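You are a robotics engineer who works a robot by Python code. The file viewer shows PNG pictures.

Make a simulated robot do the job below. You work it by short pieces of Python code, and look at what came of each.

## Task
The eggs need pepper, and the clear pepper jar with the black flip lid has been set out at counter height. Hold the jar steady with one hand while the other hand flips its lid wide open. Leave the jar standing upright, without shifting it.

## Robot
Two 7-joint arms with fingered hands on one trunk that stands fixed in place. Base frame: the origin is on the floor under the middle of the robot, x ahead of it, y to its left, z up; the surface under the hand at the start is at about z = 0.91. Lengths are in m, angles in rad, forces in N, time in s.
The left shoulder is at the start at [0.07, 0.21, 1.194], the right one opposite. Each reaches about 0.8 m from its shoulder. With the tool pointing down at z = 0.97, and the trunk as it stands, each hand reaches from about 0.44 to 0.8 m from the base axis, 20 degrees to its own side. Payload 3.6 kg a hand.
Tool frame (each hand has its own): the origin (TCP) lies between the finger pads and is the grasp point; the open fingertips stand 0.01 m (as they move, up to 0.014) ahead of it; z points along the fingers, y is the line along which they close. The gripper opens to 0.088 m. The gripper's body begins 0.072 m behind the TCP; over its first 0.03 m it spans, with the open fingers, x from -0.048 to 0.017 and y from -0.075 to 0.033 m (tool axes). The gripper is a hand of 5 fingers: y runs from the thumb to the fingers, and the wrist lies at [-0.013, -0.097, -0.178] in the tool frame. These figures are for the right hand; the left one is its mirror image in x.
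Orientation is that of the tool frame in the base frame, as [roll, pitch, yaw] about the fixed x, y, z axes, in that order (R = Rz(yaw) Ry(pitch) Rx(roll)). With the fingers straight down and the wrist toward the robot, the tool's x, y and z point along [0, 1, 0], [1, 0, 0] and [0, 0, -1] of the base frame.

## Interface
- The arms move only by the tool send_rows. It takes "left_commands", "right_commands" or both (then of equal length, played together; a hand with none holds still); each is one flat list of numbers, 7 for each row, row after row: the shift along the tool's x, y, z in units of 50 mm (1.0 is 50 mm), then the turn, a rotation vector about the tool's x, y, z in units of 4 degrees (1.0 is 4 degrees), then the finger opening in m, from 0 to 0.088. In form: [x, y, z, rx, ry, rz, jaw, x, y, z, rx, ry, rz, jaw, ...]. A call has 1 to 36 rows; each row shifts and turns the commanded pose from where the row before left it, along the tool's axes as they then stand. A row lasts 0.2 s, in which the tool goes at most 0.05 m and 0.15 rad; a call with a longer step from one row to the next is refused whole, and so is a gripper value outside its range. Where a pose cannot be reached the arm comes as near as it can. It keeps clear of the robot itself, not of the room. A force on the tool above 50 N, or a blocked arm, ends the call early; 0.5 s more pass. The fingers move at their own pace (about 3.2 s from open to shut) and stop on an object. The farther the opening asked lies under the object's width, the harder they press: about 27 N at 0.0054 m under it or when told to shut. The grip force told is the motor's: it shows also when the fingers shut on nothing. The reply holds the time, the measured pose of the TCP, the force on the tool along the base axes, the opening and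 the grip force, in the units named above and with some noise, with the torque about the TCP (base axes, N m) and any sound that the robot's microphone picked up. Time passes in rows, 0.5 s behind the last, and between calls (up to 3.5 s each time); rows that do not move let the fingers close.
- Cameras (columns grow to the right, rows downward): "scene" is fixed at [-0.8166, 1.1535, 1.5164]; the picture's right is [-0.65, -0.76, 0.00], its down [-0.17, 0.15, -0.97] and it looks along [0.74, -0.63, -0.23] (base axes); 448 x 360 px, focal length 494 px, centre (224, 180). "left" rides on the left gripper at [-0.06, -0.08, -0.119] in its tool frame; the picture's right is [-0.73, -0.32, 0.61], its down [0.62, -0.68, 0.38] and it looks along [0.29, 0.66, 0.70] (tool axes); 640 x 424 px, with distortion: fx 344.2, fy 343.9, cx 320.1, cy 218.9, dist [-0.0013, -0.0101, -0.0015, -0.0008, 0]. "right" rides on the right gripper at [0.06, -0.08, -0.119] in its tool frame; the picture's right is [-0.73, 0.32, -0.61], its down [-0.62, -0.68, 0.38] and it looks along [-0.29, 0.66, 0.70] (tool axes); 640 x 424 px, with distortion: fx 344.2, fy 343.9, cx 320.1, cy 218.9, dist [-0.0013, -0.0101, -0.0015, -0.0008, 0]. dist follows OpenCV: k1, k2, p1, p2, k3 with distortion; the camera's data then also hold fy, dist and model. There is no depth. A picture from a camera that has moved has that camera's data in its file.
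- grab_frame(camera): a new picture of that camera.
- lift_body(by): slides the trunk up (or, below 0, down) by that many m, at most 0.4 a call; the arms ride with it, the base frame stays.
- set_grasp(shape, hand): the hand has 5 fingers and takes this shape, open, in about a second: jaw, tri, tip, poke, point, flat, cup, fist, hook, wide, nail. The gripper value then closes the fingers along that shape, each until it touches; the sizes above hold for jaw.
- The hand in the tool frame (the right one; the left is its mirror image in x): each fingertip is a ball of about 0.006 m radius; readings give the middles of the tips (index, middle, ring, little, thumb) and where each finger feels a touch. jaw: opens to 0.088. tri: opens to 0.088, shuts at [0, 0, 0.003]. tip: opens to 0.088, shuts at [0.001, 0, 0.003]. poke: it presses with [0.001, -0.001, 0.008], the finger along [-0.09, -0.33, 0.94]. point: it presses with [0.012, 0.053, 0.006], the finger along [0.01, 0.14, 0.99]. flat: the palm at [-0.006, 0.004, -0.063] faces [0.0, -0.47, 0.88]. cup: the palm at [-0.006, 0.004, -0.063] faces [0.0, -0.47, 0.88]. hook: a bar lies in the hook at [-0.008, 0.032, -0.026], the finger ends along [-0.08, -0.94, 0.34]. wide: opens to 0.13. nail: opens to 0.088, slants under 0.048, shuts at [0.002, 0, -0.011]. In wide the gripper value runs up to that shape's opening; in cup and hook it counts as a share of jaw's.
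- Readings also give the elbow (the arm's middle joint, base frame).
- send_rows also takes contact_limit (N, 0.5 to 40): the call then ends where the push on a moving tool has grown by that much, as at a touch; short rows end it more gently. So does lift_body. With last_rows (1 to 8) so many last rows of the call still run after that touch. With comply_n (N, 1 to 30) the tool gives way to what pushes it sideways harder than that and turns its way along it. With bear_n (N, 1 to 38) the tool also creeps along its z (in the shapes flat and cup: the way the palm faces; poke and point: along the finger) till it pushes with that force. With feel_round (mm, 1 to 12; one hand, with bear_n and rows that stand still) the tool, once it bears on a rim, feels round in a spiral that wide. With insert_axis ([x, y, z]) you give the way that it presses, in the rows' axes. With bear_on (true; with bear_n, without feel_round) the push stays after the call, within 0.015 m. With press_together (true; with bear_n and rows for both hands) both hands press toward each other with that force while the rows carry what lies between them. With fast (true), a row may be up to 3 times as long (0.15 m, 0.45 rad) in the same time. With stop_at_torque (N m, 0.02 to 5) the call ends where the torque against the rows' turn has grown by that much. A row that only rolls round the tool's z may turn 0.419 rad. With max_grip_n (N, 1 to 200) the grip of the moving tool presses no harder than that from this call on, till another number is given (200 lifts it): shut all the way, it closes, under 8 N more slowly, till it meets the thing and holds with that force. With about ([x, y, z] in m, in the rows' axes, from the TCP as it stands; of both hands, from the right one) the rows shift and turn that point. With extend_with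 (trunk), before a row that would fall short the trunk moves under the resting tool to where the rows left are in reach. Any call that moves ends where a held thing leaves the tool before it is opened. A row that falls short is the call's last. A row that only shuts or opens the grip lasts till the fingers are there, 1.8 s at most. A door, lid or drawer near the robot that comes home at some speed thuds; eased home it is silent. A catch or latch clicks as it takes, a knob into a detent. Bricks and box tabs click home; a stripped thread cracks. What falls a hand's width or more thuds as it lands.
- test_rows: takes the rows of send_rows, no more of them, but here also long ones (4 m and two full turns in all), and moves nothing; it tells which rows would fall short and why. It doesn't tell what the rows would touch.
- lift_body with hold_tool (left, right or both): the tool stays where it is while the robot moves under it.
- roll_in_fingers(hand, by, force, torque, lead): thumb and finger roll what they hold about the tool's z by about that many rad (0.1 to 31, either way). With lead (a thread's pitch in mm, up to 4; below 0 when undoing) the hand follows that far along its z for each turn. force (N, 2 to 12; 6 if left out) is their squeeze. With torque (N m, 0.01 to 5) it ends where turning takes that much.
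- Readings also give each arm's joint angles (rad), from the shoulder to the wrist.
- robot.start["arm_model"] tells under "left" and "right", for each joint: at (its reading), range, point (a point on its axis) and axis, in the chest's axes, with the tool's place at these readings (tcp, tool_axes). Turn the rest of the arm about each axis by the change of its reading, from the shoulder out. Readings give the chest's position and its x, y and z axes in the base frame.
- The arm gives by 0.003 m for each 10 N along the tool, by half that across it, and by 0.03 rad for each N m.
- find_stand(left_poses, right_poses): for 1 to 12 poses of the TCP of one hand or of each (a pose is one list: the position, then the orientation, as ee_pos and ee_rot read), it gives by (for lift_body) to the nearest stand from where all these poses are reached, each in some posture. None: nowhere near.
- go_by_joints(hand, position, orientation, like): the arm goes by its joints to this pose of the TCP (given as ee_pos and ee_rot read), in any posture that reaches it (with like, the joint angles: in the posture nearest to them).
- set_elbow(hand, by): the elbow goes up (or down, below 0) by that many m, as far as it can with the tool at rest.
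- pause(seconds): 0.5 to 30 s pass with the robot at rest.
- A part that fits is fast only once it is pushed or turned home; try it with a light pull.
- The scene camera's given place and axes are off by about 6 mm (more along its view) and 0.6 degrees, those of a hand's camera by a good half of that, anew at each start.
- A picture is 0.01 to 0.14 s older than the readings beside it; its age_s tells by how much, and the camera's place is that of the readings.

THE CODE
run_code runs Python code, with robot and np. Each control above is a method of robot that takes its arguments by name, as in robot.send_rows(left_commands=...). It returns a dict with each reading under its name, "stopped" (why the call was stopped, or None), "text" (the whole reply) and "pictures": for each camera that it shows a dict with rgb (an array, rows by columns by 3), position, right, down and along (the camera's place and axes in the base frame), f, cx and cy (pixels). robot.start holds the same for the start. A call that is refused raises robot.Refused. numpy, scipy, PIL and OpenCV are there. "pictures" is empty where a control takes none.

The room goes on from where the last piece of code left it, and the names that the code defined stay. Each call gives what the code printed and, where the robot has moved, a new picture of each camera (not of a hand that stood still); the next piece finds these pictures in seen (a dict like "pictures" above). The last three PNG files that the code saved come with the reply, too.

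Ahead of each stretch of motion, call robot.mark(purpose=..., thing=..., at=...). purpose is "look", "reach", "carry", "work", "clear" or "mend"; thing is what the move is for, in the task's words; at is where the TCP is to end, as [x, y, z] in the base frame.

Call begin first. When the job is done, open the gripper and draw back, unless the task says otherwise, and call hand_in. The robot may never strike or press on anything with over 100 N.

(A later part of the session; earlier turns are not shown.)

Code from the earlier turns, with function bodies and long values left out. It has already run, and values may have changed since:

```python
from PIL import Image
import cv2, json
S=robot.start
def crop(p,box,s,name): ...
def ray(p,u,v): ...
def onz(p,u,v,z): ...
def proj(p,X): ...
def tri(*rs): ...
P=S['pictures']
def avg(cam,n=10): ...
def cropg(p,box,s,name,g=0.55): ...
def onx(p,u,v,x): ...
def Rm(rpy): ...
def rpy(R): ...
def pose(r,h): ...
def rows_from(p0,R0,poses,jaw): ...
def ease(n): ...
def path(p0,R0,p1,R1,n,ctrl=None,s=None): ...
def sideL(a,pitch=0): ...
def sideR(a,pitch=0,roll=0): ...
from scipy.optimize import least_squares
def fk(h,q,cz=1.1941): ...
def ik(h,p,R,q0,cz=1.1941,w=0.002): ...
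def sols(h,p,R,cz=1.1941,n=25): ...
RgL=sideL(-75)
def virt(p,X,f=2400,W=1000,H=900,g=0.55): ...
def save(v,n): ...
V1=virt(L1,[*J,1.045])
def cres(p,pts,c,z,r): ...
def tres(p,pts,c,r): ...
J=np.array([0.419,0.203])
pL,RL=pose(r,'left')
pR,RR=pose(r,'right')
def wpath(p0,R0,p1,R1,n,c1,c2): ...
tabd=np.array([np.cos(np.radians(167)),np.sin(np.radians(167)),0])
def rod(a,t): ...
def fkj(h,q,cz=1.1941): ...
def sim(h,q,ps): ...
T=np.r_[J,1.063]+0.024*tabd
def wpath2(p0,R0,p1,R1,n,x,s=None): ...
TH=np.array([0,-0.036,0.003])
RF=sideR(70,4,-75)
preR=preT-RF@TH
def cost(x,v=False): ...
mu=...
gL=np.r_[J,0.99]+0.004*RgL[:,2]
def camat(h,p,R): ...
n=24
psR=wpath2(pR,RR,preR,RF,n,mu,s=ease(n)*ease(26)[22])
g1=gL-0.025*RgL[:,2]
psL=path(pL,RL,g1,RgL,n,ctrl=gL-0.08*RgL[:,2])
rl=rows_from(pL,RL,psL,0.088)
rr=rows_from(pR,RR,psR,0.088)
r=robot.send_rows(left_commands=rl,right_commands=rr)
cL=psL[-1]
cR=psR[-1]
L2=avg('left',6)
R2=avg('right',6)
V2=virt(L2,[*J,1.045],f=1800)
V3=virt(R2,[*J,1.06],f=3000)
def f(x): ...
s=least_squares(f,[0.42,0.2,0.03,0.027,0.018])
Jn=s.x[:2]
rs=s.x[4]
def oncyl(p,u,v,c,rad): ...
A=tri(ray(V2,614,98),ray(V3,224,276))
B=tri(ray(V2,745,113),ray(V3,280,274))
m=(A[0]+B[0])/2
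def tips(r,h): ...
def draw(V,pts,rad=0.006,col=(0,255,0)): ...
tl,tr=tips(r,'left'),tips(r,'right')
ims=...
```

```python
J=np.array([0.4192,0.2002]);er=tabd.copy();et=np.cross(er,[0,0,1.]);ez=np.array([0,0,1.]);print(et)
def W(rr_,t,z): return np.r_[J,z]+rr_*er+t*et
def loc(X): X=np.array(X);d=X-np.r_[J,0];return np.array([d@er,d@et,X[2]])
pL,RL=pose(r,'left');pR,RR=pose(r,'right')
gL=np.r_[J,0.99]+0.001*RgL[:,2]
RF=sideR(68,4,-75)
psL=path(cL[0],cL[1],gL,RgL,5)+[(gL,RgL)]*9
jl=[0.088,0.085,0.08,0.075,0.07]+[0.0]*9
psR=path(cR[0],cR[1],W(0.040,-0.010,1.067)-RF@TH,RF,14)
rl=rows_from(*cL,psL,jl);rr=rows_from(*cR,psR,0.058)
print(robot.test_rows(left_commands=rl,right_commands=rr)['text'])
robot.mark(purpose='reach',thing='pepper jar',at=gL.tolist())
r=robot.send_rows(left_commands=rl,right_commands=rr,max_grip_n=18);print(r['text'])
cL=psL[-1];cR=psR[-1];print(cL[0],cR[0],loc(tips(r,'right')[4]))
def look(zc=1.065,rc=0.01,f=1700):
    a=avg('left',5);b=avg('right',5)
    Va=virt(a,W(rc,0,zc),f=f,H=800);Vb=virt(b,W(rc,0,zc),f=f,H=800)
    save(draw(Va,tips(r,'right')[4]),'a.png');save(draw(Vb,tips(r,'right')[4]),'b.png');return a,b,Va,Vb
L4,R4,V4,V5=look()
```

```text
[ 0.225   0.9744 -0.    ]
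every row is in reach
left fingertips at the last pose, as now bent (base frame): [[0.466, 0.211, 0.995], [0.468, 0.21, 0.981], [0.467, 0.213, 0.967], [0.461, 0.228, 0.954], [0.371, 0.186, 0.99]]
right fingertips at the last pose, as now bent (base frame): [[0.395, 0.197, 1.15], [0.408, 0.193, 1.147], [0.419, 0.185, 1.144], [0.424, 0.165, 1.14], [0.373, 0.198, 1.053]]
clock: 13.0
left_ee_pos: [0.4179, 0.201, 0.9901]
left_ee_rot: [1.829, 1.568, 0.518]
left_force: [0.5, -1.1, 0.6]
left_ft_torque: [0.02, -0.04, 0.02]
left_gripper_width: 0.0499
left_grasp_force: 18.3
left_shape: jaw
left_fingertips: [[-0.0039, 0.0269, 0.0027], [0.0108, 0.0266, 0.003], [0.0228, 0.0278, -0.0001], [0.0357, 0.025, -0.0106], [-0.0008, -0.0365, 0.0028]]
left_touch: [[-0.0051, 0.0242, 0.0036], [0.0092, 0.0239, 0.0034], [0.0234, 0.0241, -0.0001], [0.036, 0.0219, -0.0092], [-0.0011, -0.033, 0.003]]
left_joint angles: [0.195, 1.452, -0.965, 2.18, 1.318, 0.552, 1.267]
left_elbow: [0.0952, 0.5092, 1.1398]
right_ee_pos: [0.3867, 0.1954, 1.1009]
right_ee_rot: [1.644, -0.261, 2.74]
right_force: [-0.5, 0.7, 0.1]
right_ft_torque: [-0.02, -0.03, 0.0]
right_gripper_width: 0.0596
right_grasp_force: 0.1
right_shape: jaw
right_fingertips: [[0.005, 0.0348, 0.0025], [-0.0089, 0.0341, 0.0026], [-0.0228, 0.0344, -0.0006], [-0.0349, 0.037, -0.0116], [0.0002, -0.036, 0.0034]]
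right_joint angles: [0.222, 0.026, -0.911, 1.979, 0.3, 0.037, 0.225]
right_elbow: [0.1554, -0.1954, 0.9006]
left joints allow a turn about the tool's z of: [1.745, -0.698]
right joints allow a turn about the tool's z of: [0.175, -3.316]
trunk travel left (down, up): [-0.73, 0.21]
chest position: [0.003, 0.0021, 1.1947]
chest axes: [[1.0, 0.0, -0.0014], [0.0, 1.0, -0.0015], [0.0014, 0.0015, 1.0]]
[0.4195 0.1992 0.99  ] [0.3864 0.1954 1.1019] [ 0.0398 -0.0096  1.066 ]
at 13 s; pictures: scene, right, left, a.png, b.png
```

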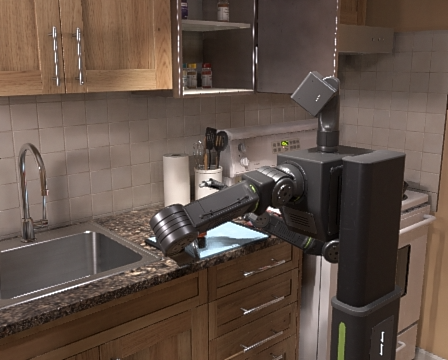

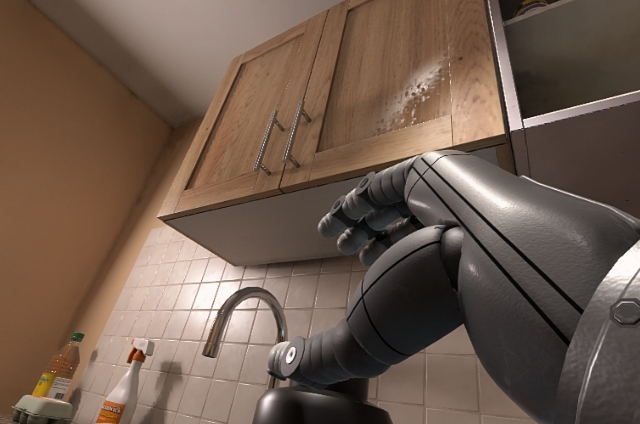

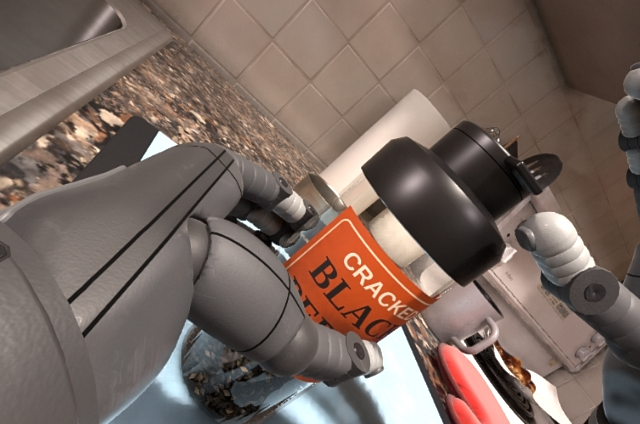

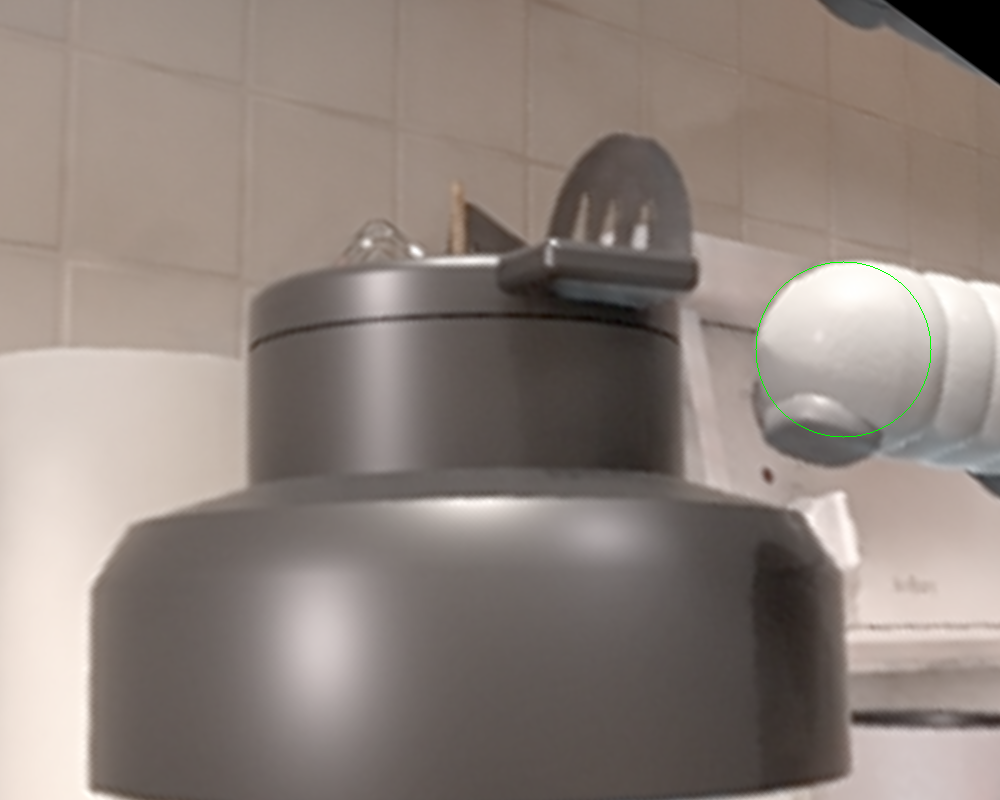

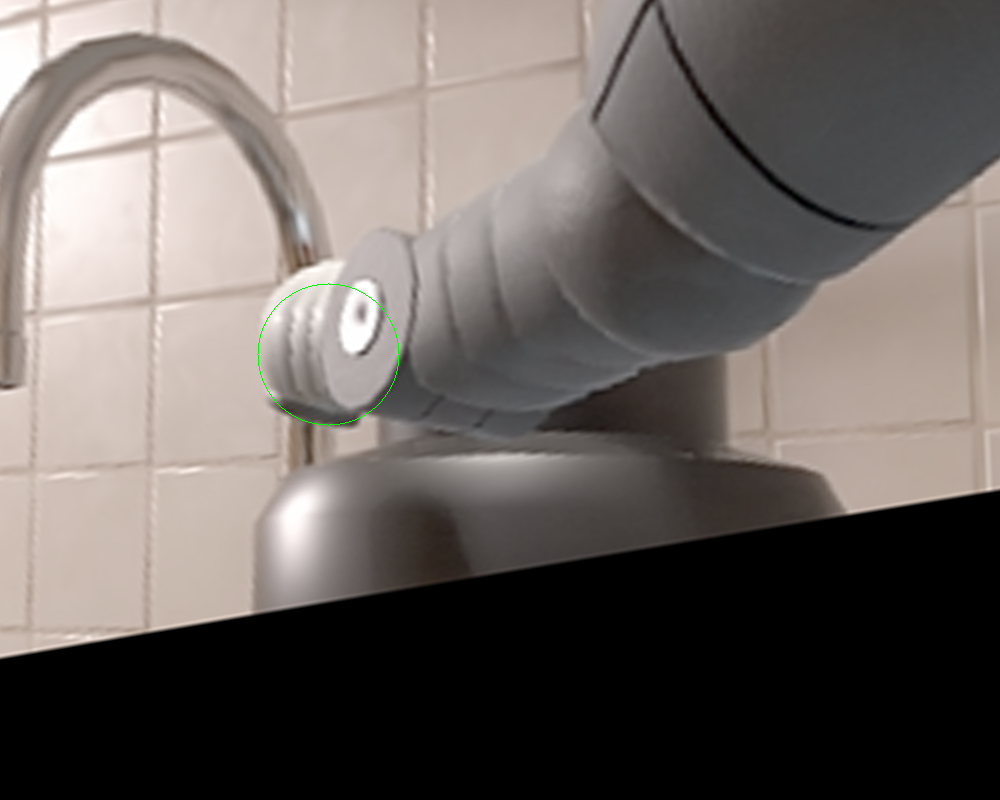

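```python
def f(x):
    c=x[:2]
    return np.r_[tres(V4,[(90,680),(849,680)],c,0.031),tres(V4,[(249,420),(682,420)],c,0.0182),
      tres(V5,[(254,570)],c,0.031),tres(V5,[(725,400)],c,0.0182)]
s=least_squares(f,J);print(s.x,s.fun*1000,'before',Jn)
J4=s.x
for nm,a,rad in [('top',(466,256),rs),('seam',(466,315),rs),('base',(466,469),rs),('shoulder',(466,497),0.028)]:
    print(nm,oncyl(V4,*a,J4,rad)[2])
print('R base',oncyl(V5,552,432,J4,rs)[2],oncyl(V5,552,452,J4,0.028)[2])
print('tab',oncyl(V4,550,278,J4,0.025),oncyl(V4,550,240,J4,0.025),oncyl(V4,694,290,J4,0.025))
print('root',np.degrees(np.arctan2(*(oncyl(V4,497,278,J4,rs)[:2]-J4)[::-1])))
print(tips(r,'left'))
a=virt(L2,[*Jn,0.99],f=650,W=500,H=900,g=0.8);b=virt(L4,[*Jn,0.99],f=650,W=500,H=900,g=0.8)
def rings(V,c):
    im=V['rgb'].copy();th=np.linspace(0,2*np.pi,60)
    for z,rad in((0.918,0.028),(1.0345,0.031),(1.070,0.0182)):
        uv=proj(V,np.c_[c[0]+rad*np.cos(th),c[1]+rad*np.sin(th),0*th+z]);cv2.polylines(im,[uv.round().astype(np.int32)],True,(0,255,0),1)
    return im
Image.fromarray(np.hstack([rings(a,Jn),rings(b,Jn)])).save('a.png')
```

```text
[0.4162 0.1999] [-0.8448 -0.2439 -0.1047 -0.3835 -0.6127 -0.9842] before [0.4208 0.1989]
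top 1.0743608353237286
seam 1.0699576555809156
base 1.0586293873089088
shoulder 1.0560282972772725
R base 1.060663527951295 1.0581402137915743
tab [0.3942 0.2119 1.0716] [0.3942 0.2118 1.0743] [0.3912 0.2    1.0718]
root 144.9490830484032
[[0.4446 0.2053 0.9941]
 [0.4444 0.2049 0.9794]
 [0.4448 0.2083 0.9674]
 [0.4394 0.2177 0.9545]
 [0.3833 0.1889 0.9908]]
at 13 s; pictures: a.png
```

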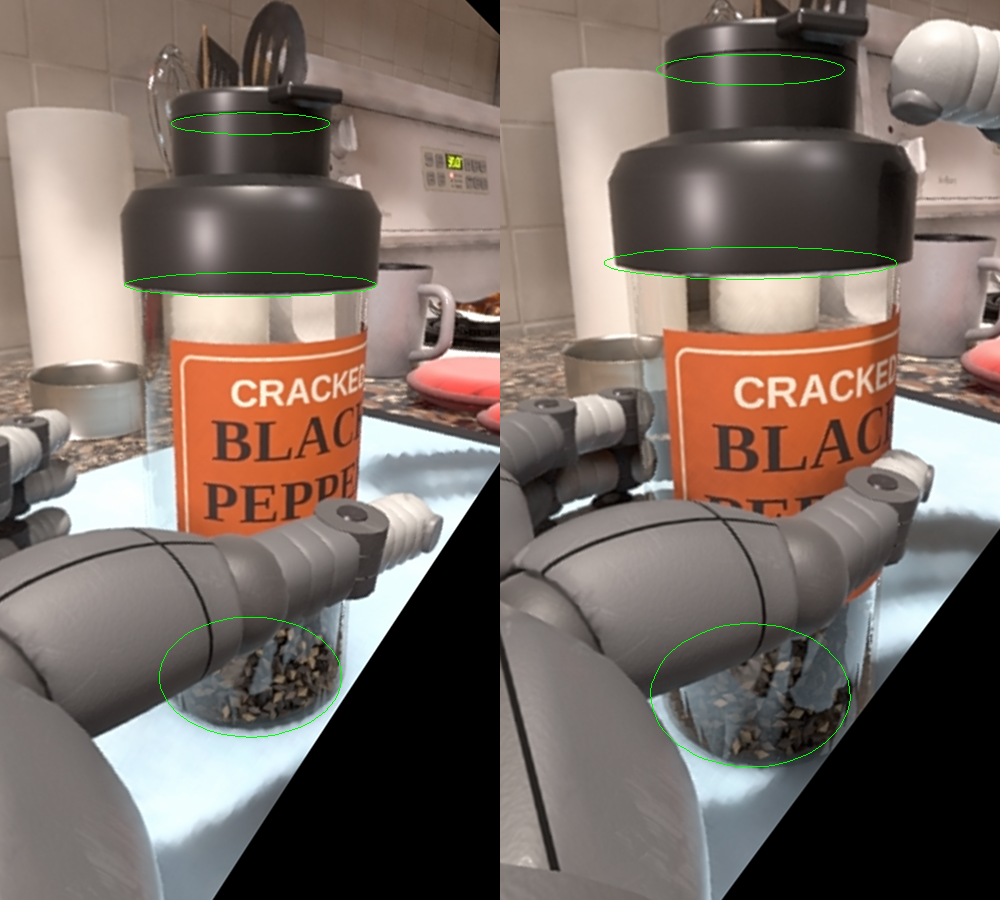

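```python
J=np.array([0.4152,0.2003])
TH=np.array(r['right_fingertips'][4])
off=cR[0]+cR[1]@TH-tips(r,'right')[4];print(off,loc(tips(r,'right')[4]))
tgt=W(0.0228,0.0,1.0647)+off-RF@TH
psR=path(cR[0],cR[1],tgt,RF,9,ctrl=W(0.033,0.0,1.0642)+off-RF@TH,s=1-(1-np.arange(1,10)/9)**1.5)
robot.mark(purpose='reach',thing='tab of the flip lid',at=tgt.tolist())
r=robot.send_rows(right_commands=rows_from(*cR,psR,0.058),contact_limit=3.5);print(r['text'])
cR=psR[-1];print(loc(tips(r,'right')[4]))
L5,R5,V6,V7=look()
```

```text
[-0.0003  0.0001  0.001 ] [ 0.0359 -0.0088  1.066 ]
clock: 15.1
left_ee_pos: [0.4178, 0.201, 0.99]
left_ee_rot: [2.102, 1.569, 0.791]
left_force: [0.4, -0.5, 0.2]
left_ft_torque: [-0.01, -0.03, -0.02]
left_gripper_width: 0.05
left_grasp_force: 17.9
left_shape: jaw
left_fingertips: [[-0.0039, 0.0269, 0.0027], [0.0088, 0.027, 0.0033], [0.0228, 0.0278, -0.0001], [0.0361, 0.0253, -0.0116], [-0.0008, -0.0365, 0.0028]]
left_touch: [[-0.0052, 0.0233, 0.003], [0.0092, 0.0238, 0.0035], [0.0229, 0.023, 0.0001], [0.0347, 0.0216, -0.0095], [-0.0016, -0.0329, 0.0034]]
left_joint angles: [0.195, 1.452, -0.965, 2.18, 1.319, 0.55, 1.267]
left_elbow: [0.0952, 0.5092, 1.1398]
right_ee_pos: [0.3987, 0.1996, 1.0997]
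right_ee_rot: [1.643, -0.262, 2.74]
right_force: [-0.1, 0.2, 0.7]
right_ft_torque: [-0.01, 0.0, -0.01]
right_gripper_width: 0.0596
right_grasp_force: 0.0
right_shape: jaw
right_fingertips: [[0.005, 0.0348, 0.0025], [-0.0089, 0.0341, 0.0026], [-0.0228, 0.0344, -0.0006], [-0.0349, 0.037, -0.0116], [0.0002, -0.036, 0.0034]]
right_joint angles: [0.265, 0.01, -0.908, 1.922, 0.311, 0.058, 0.239]
right_elbow: [0.1676, -0.1908, 0.904]
right joints allow a turn about the tool's z of: [0.175, -3.316]
trunk travel left (down, up): [-0.73, 0.21]
chest position: [0.003, 0.0021, 1.1947]
chest axes: [[1.0, 0.0, -0.0014], [0.0, 1.0, -0.0015], [0.0014, 0.0015, 1.0]]
[ 0.0252 -0.002   1.0648]
at 15 s; pictures: scene, right, a.png, b.png
```

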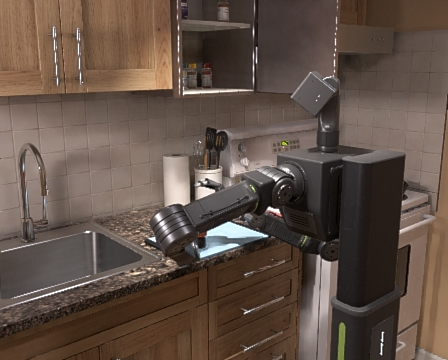

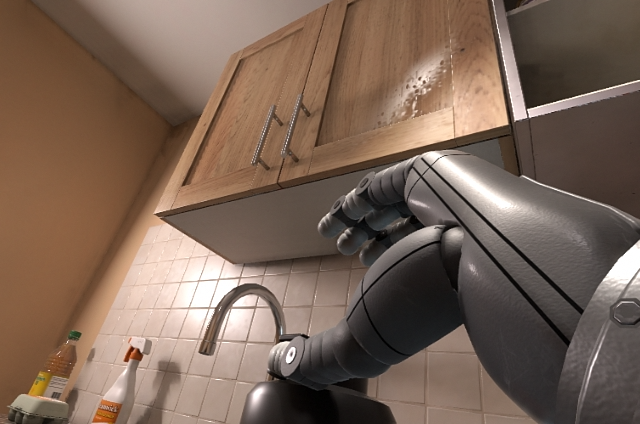

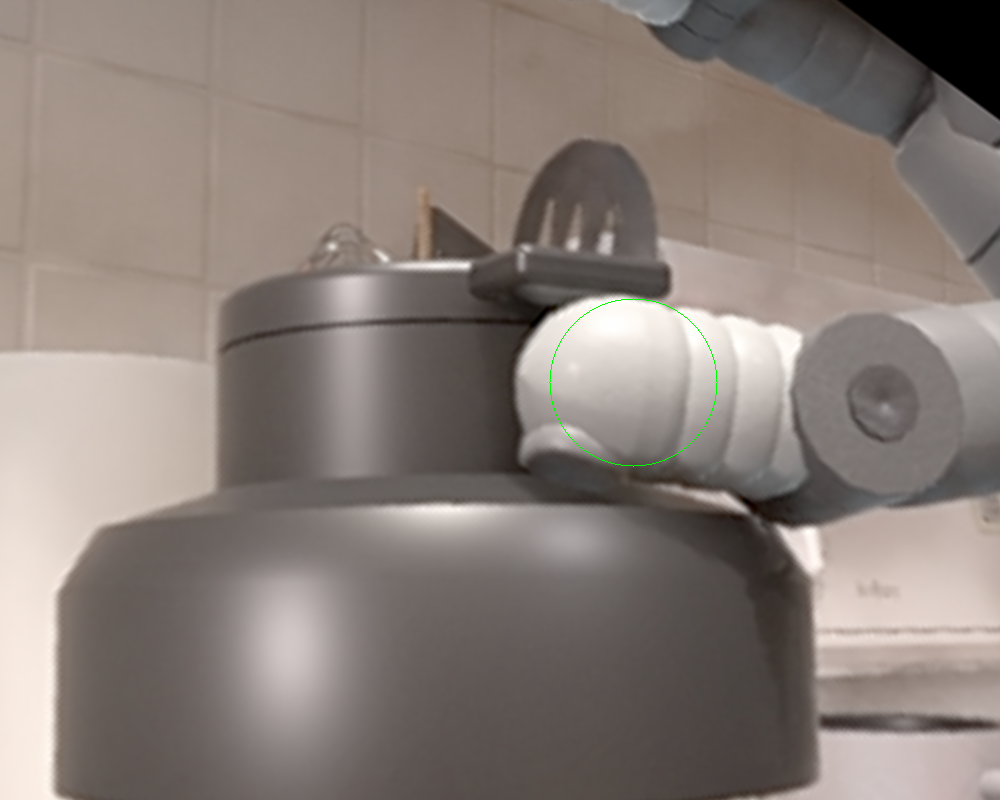

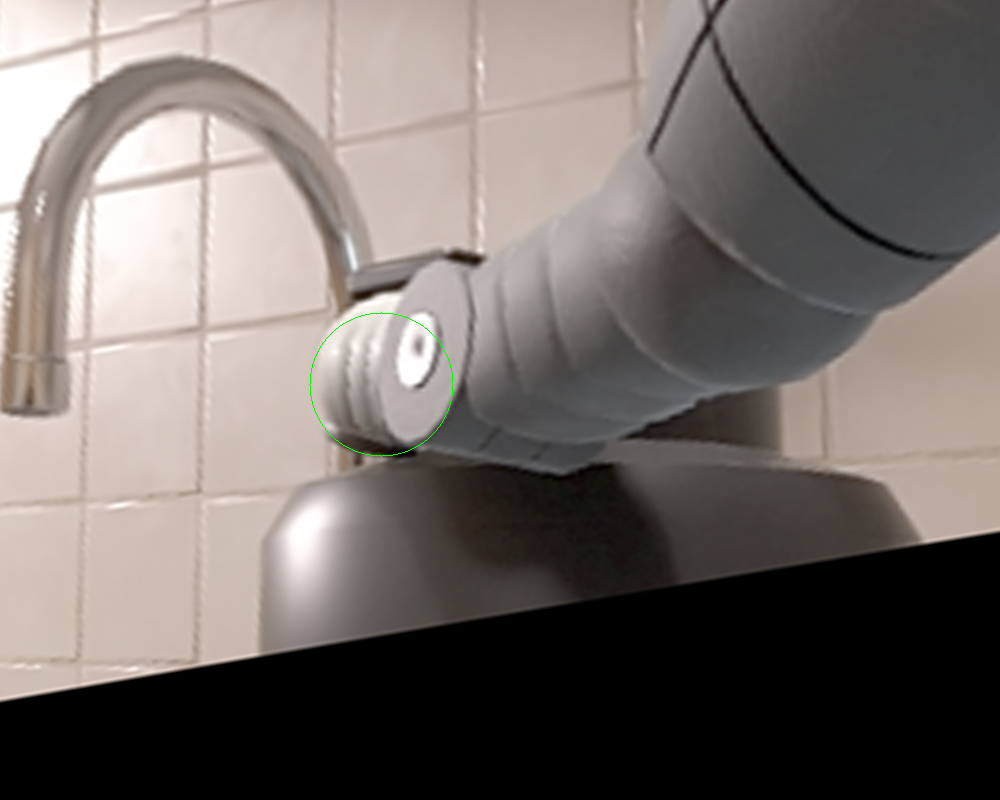

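```python
def pose_from_cam(h,c):
    c0=S['pictures'][h];p0,R0=pose(S,h)
    M=np.c_[c['right'],c['down'],c['along']]@np.c_[c0['right'],c0['down'],c0['along']].T
    return c['position']-M@(c0['position']-p0),M@R0
def thumb_now():
    o=[]
    for i in range(6):
        p,R=pose_from_cam('right',robot.grab_frame(camera='right')['pictures']['right']);o.append(p+R@np.array(r['right_fingertips'][4]))
    return np.mean(o,0)
p,R=pose_from_cam('right',R4);print('before',loc(p+R@TH))
X=thumb_now();print(loc(X),r['stopped'])
a=avg('left',5);V=virt(a,W(0.02,0,1.066),f=3200,H=800);save(draw(V,X),'a.png')
```

```text
before [ 0.0352 -0.0081  1.0658]
[0.0225 0.0006 1.0648] None
at 15 s; pictures: a.png
```

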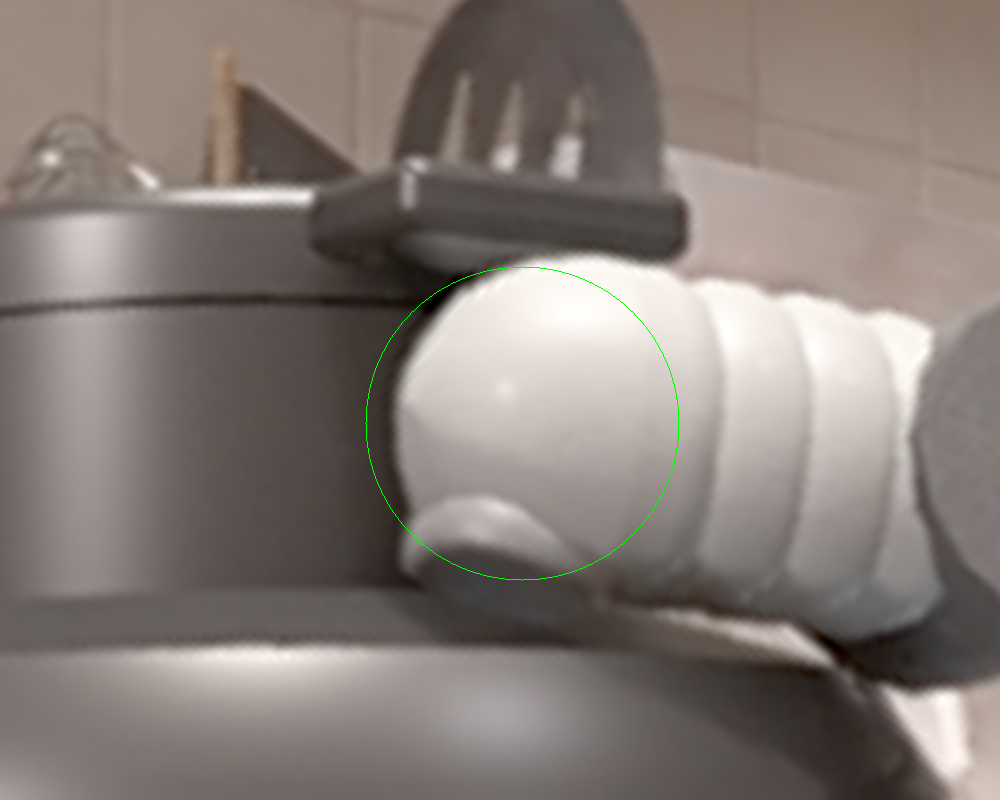

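```python
pts=[(0.0218,1.0657),(0.0214,1.0675),(0.0213,1.0697),(0.0213,1.072),(0.0212,1.0745),(0.021,1.077),(0.0205,1.0795),(0.0198,1.082)]
psR=[(W(a,0.0005,z)+off-RF@TH,RF) for a,z in pts]
robot.mark(purpose='work',thing='flip lid',at=psR[-1][0].tolist())
r=robot.send_rows(right_commands=rows_from(*cR,psR,0.058),contact_limit=20);print(r['text'])
cR=psR[-1];print(loc(tips(r,'right')[4]),r['stopped'])
L6,R6,V8,V9=look(zc=1.075)
```

```text
clock: 17.2
left_ee_pos: [0.4177, 0.2012, 0.9901]
left_ee_rot: [2.638, 1.568, 1.327]
left_force: [0.2, 0.7, 1.3]
left_ft_torque: [-0.03, -0.02, -0.05]
left_gripper_width: 0.0498
left_grasp_force: 17.6
left_shape: jaw
left_fingertips: [[-0.0047, 0.0274, 0.003], [0.0088, 0.027, 0.0033], [0.0228, 0.0278, -0.0001], [0.0364, 0.0267, -0.0095], [-0.0004, -0.0366, 0.0029]]
left_touch: [[-0.0055, 0.024, 0.0028], [0.0093, 0.0235, 0.0031], [0.0232, 0.0245, -0.0003], [0.0366, 0.024, -0.0098], [0.0006, -0.0329, 0.0025]]
left_joint angles: [0.195, 1.452, -0.965, 2.18, 1.321, 0.55, 1.267]
left_elbow: [0.0952, 0.5092, 1.1398]
right_ee_pos: [0.4029, 0.1997, 1.117]
right_ee_rot: [1.643, -0.262, 2.74]
right_force: [0.0, 0.4, -0.9]
right_ft_torque: [0.0, 0.01, -0.02]
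right_gripper_width: 0.0574
right_grasp_force: 0.0
right_shape: jaw
right_fingertips: [[0.005, 0.0348, 0.0025], [-0.0089, 0.0341, 0.0026], [-0.0228, 0.0344, -0.0006], [-0.0349, 0.037, -0.0116], [0.0001, -0.0361, 0.0028]]
right_joint angles: [0.283, -0.01, -0.888, 1.95, 0.316, 0.002, 0.243]
right_elbow: [0.1726, -0.1853, 0.9039]
right joints allow a turn about the tool's z of: [0.175, -3.491]
trunk travel left (down, up): [-0.73, 0.21]
chest position: [0.0029, 0.0022, 1.1947]
chest axes: [[1.0, 0.0, -0.0013], [0.0, 1.0, -0.0016], [0.0013, 0.0016, 1.0]]
[ 0.0211 -0.0015  1.0821] None
at 17 s; pictures: scene, right, a.png, b.png
```

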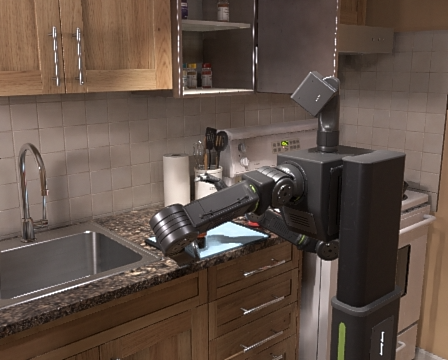

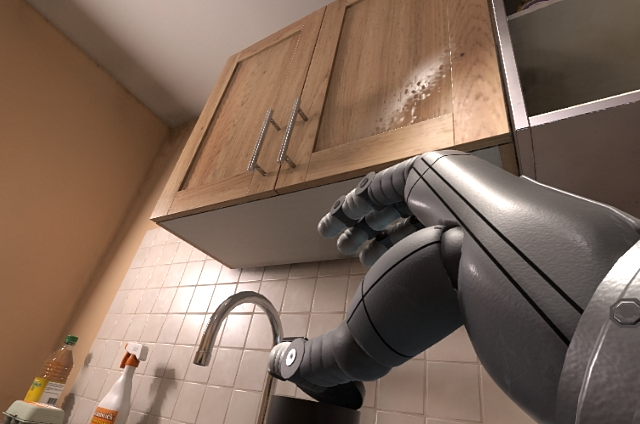

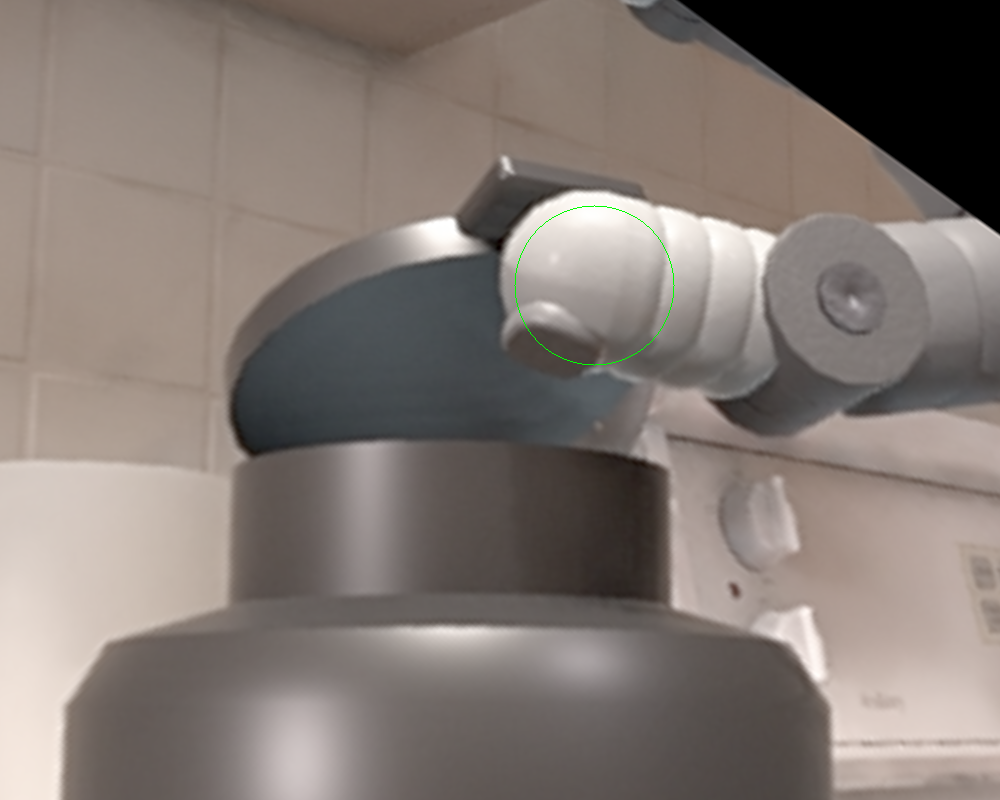

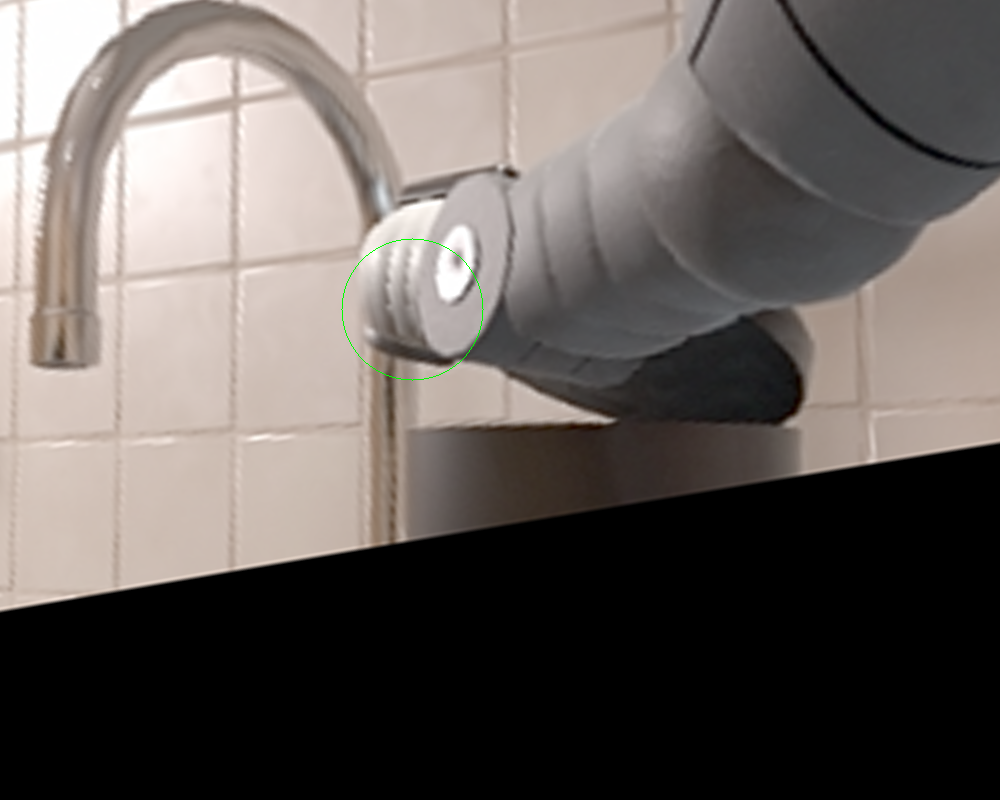

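```python
HR,HZ=-0.0195,1.0698
def arc(a,rad,t=0.0005): a=np.radians(a);return W(HR+rad*np.cos(a),t,HZ+rad*np.sin(a))
n=13;s_=ease(n)
psR=[(arc(17+(88-17)*t,0.0412-(0.0412-0.031)*min(1,t*1.6))+off-RF@TH,RF) for t in s_]
rr=rows_from(*cR,psR,0.058);print(robot.test_rows(right_commands=rr)['text'])
robot.mark(purpose='work',thing='flip lid',at=psR[-1][0].tolist())
r=robot.send_rows(right_commands=rr,contact_limit=3.5);print(r['text'])
cR=psR[-1];print(loc(tips(r,'right')[4]),r['stopped'])
L7,R7,V10,V11=look(zc=1.085,rc=-0.01)
```

```text
every row is in reach
right fingertips at the last pose, as now bent (base frame): [[0.446, 0.195, 1.171], [0.459, 0.19, 1.168], [0.47, 0.182, 1.164], [0.477, 0.167, 1.164], [0.432, 0.195, 1.102]]
clock: 20.3
left_ee_pos: [0.4178, 0.2012, 0.9899]
left_ee_rot: [2.102, 1.569, 0.791]
left_force: [-0.5, -0.2, 0.8]
left_ft_torque: [-0.01, -0.04, -0.02]
left_gripper_width: 0.0499
left_grasp_force: 18.4
left_shape: jaw
left_fingertips: [[-0.0047, 0.0274, 0.003], [0.0088, 0.027, 0.0033], [0.0228, 0.0278, -0.0001], [0.0347, 0.0255, -0.0099], [-0.0004, -0.0365, 0.0033]]
left_touch: [[-0.005, 0.0241, 0.0025], [0.0093, 0.0242, 0.0035], [0.0229, 0.0239, 0.0007], [0.035, 0.0237, -0.0089], [-0.0001, -0.0335, 0.0034]]
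left_joint angles: [0.195, 1.452, -0.965, 2.18, 1.319, 0.55, 1.267]
left_elbow: [0.0952, 0.5092, 1.1398]
right_ee_pos: [0.4401, 0.1925, 1.1373]
right_ee_rot: [1.644, -0.262, 2.739]
right_force: [-0.3, -0.1, -0.1]
right_ft_torque: [-0.02, 0.0, 0.0]
right_gripper_width: 0.0574
right_grasp_force: 0.1
right_shape: jaw
right_fingertips: [[0.005, 0.0348, 0.0025], [-0.0089, 0.0341, 0.0026], [-0.0228, 0.0344, -0.0006], [-0.0349, 0.037, -0.0116], [0.0001, -0.0361, 0.0028]]
right_joint angles: [0.407, 0.005, -0.846, 1.892, 0.372, -0.01, 0.298]
right_elbow: [0.2096, -0.1891, 0.9165]
right joints allow a turn about the tool's z of: [0.175, -3.491]
trunk travel left (down, up): [-0.73, 0.21]
chest position: [0.0031, 0.0023, 1.1947]
chest axes: [[1.0, 0.0, -0.0015], [0.0, 1.0, -0.0017], [0.0015, 0.0017, 1.0]]
[-0.0167 -0.0002  1.1024] None
at 20 s; pictures: scene, right, a.png, b.png
```

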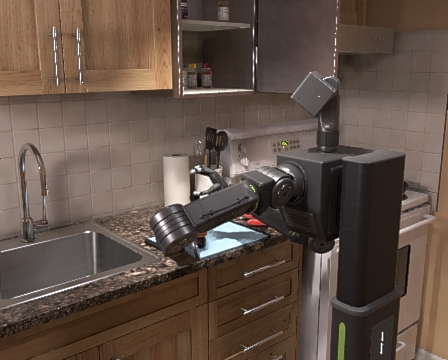

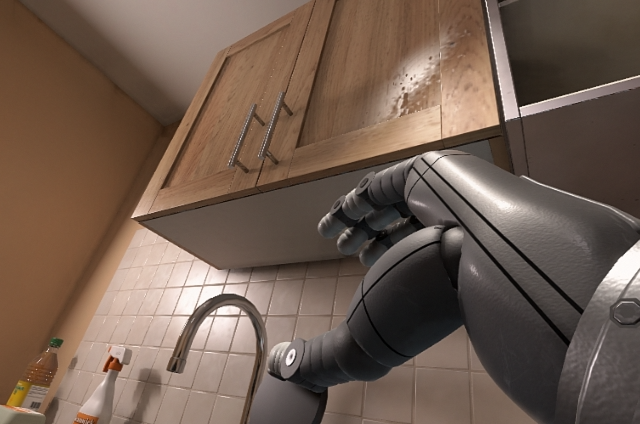

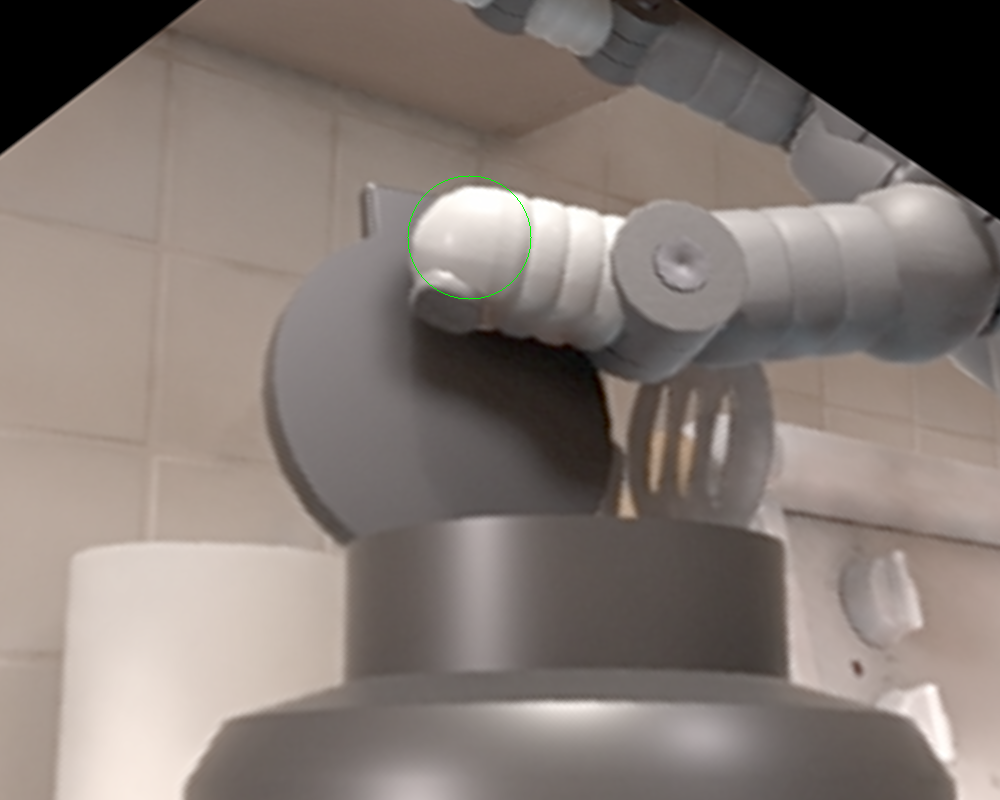

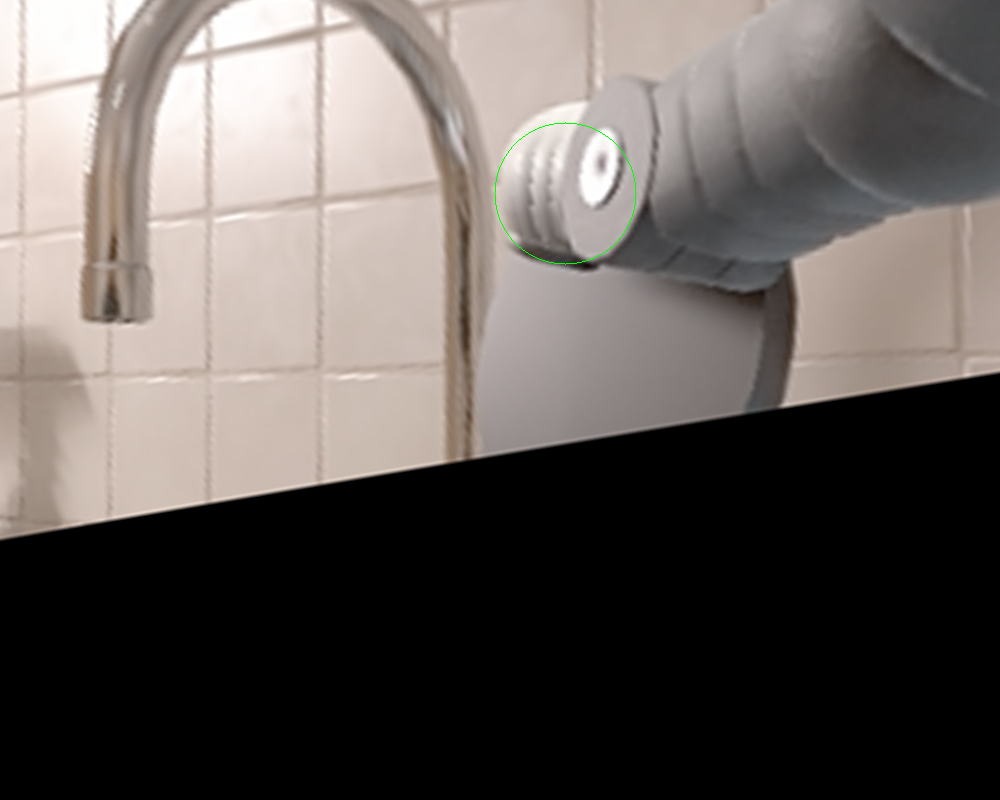

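```python
print('counter edge',[onz(P['left'],u,v,0.91) for u,v in[(430,415),(630,305)]],[onz(P['right'],u,v,0.91) for u,v in[(30,405),(62,420),(5,420)]])
def lid_angle(V,uv,t=0.0065,c=None):
    c=J4 if c is None else c
    best=None
    for a in np.arange(0,200,0.5):
        b=np.radians(a);u=np.array([np.cos(b),np.sin(b)]);nn=np.array([-np.sin(b),np.cos(b)])
        q=np.array([HR,1.070])+0.0437*u+0.0032*nn
        X=np.r_[c,q[1]]+q[0]*er+t*et;e=np.linalg.norm(proj(V,X)[0]-uv)
        if best is None or e<best[1]:best=(a,e)
    return best
print(lid_angle(V8,(503,165)),lid_angle(V10,(368,184)))
q=np.array(r['right_joint angles'])
ps=[]
for a in np.linspace(88,140,19)[1:]:
    R_=sideR(68-9*(a-88)/52,4+2*(a-88)/52,-75);ps.append((arc(a,0.030)+off-R_@TH,R_))
Q,E=sim('right',q,ps);print(E[::3,0],Q[-1]);print(robot.test_rows(right_commands=rows_from(*cR,ps,0.058))['text'])
```

```text
counter edge [array([0.3358, 0.5803, 0.91  ]), array([0.3329, 0.3148, 0.91  ])] [array([ 0.3314, -0.2584,  0.91  ]), array([ 0.332 , -0.2892,  0.91  ]), array([ 0.3143, -0.2502,  0.91  ])]
(np.float64(23.5), np.float64(19.704537187160494)) (np.float64(99.5), np.float64(19.849377142453875))
[[ 0.2093 -0.1872  0.9208]
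 [ 0.205  -0.1819  0.9191]
 [ 0.2005 -0.1768  0.9175]
 [ 0.1957 -0.1716  0.916 ]
 [ 0.1906 -0.1664  0.9145]
 [ 0.185  -0.1611  0.913 ]] [ 0.3072 -0.1079 -0.7575  1.8572  0.2632 -0.0614  0.2015]
every row is in reach
right fingertips at the last pose, as now bent (base frame): [[0.471, 0.19, 1.16], [0.482, 0.182, 1.156], [0.492, 0.173, 1.153], [0.497, 0.157, 1.153], [0.455, 0.189, 1.09]]
at 20 s; pictures: scene
```

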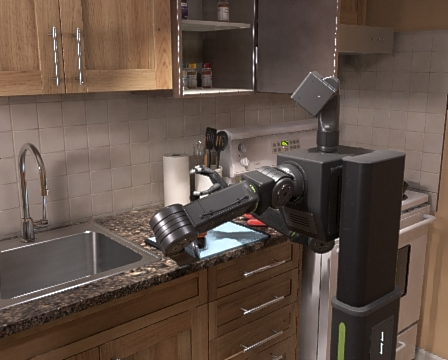

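```python
psR=[]
for a in np.linspace(88,136,17)[1:]:
    R_=sideR(68-5*(a-88)/48,4+2*(a-88)/48,-75);psR.append((arc(a,0.0295)+off-R_@TH,R_))
robot.mark(purpose='work',thing='flip lid',at=psR[-1][0].tolist())
r=robot.send_rows(right_commands=rows_from(*cR,psR,0.058),contact_limit=2.0);print(r['text'])
cR=psR[-1];print(loc(tips(r,'right')[4]),r['stopped'])
L8,R8,V12,V13=look(zc=1.085,rc=-0.01)
```

```text
clock: 24.0
left_ee_pos: [0.4179, 0.2012, 0.9898]
left_ee_rot: [2.102, 1.569, 0.791]
left_force: [-0.4, 0.3, 1.5]
left_ft_torque: [0.05, -0.05, 0.0]
left_gripper_width: 0.0503
left_grasp_force: 17.5
left_shape: jaw
left_fingertips: [[-0.0047, 0.0274, 0.003], [0.0088, 0.027, 0.0033], [0.0228, 0.0278, -0.0001], [0.0347, 0.0255, -0.0099], [-0.0004, -0.0365, 0.0033]]
left_touch: [[-0.0048, 0.0239, 0.0026], [0.0084, 0.0241, 0.0032], [0.0229, 0.024, 0.0004], [0.0342, 0.022, -0.0083], [-0.0001, -0.0329, 0.0032]]
left_joint angles: [0.195, 1.452, -0.965, 2.18, 1.319, 0.552, 1.267]
left_elbow: [0.0952, 0.5092, 1.1398]
right_ee_pos: [0.4622, 0.1873, 1.1248]
right_ee_rot: [1.679, -0.26, 2.645]
right_force: [0.5, -0.3, 0.0]
right_ft_torque: [0.01, -0.01, 0.02]
right_gripper_width: 0.0574
right_grasp_force: 0.2
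right_shape: jaw
right_fingertips: [[0.005, 0.0348, 0.0025], [-0.0089, 0.0341, 0.0026], [-0.0228, 0.0344, -0.0006], [-0.0349, 0.037, -0.0116], [0.0001, -0.0361, 0.0028]]
right_joint angles: [0.37, -0.037, -0.794, 1.864, 0.326, -0.044, 0.257]
right_elbow: [0.1996, -0.1783, 0.9165]
right joints allow a turn about the tool's z of: [0.0, -3.491]
trunk travel left (down, up): [-0.73, 0.21]
chest position: [0.0034, 0.0023, 1.1947]
chest axes: [[1.0, 0.0, -0.0017], [0.0, 1.0, -0.0017], [0.0017, 0.0017, 1.0]]
[-0.0394 -0.0007  1.0899] None
at 24 s; pictures: scene, right, a.png, b.png
```

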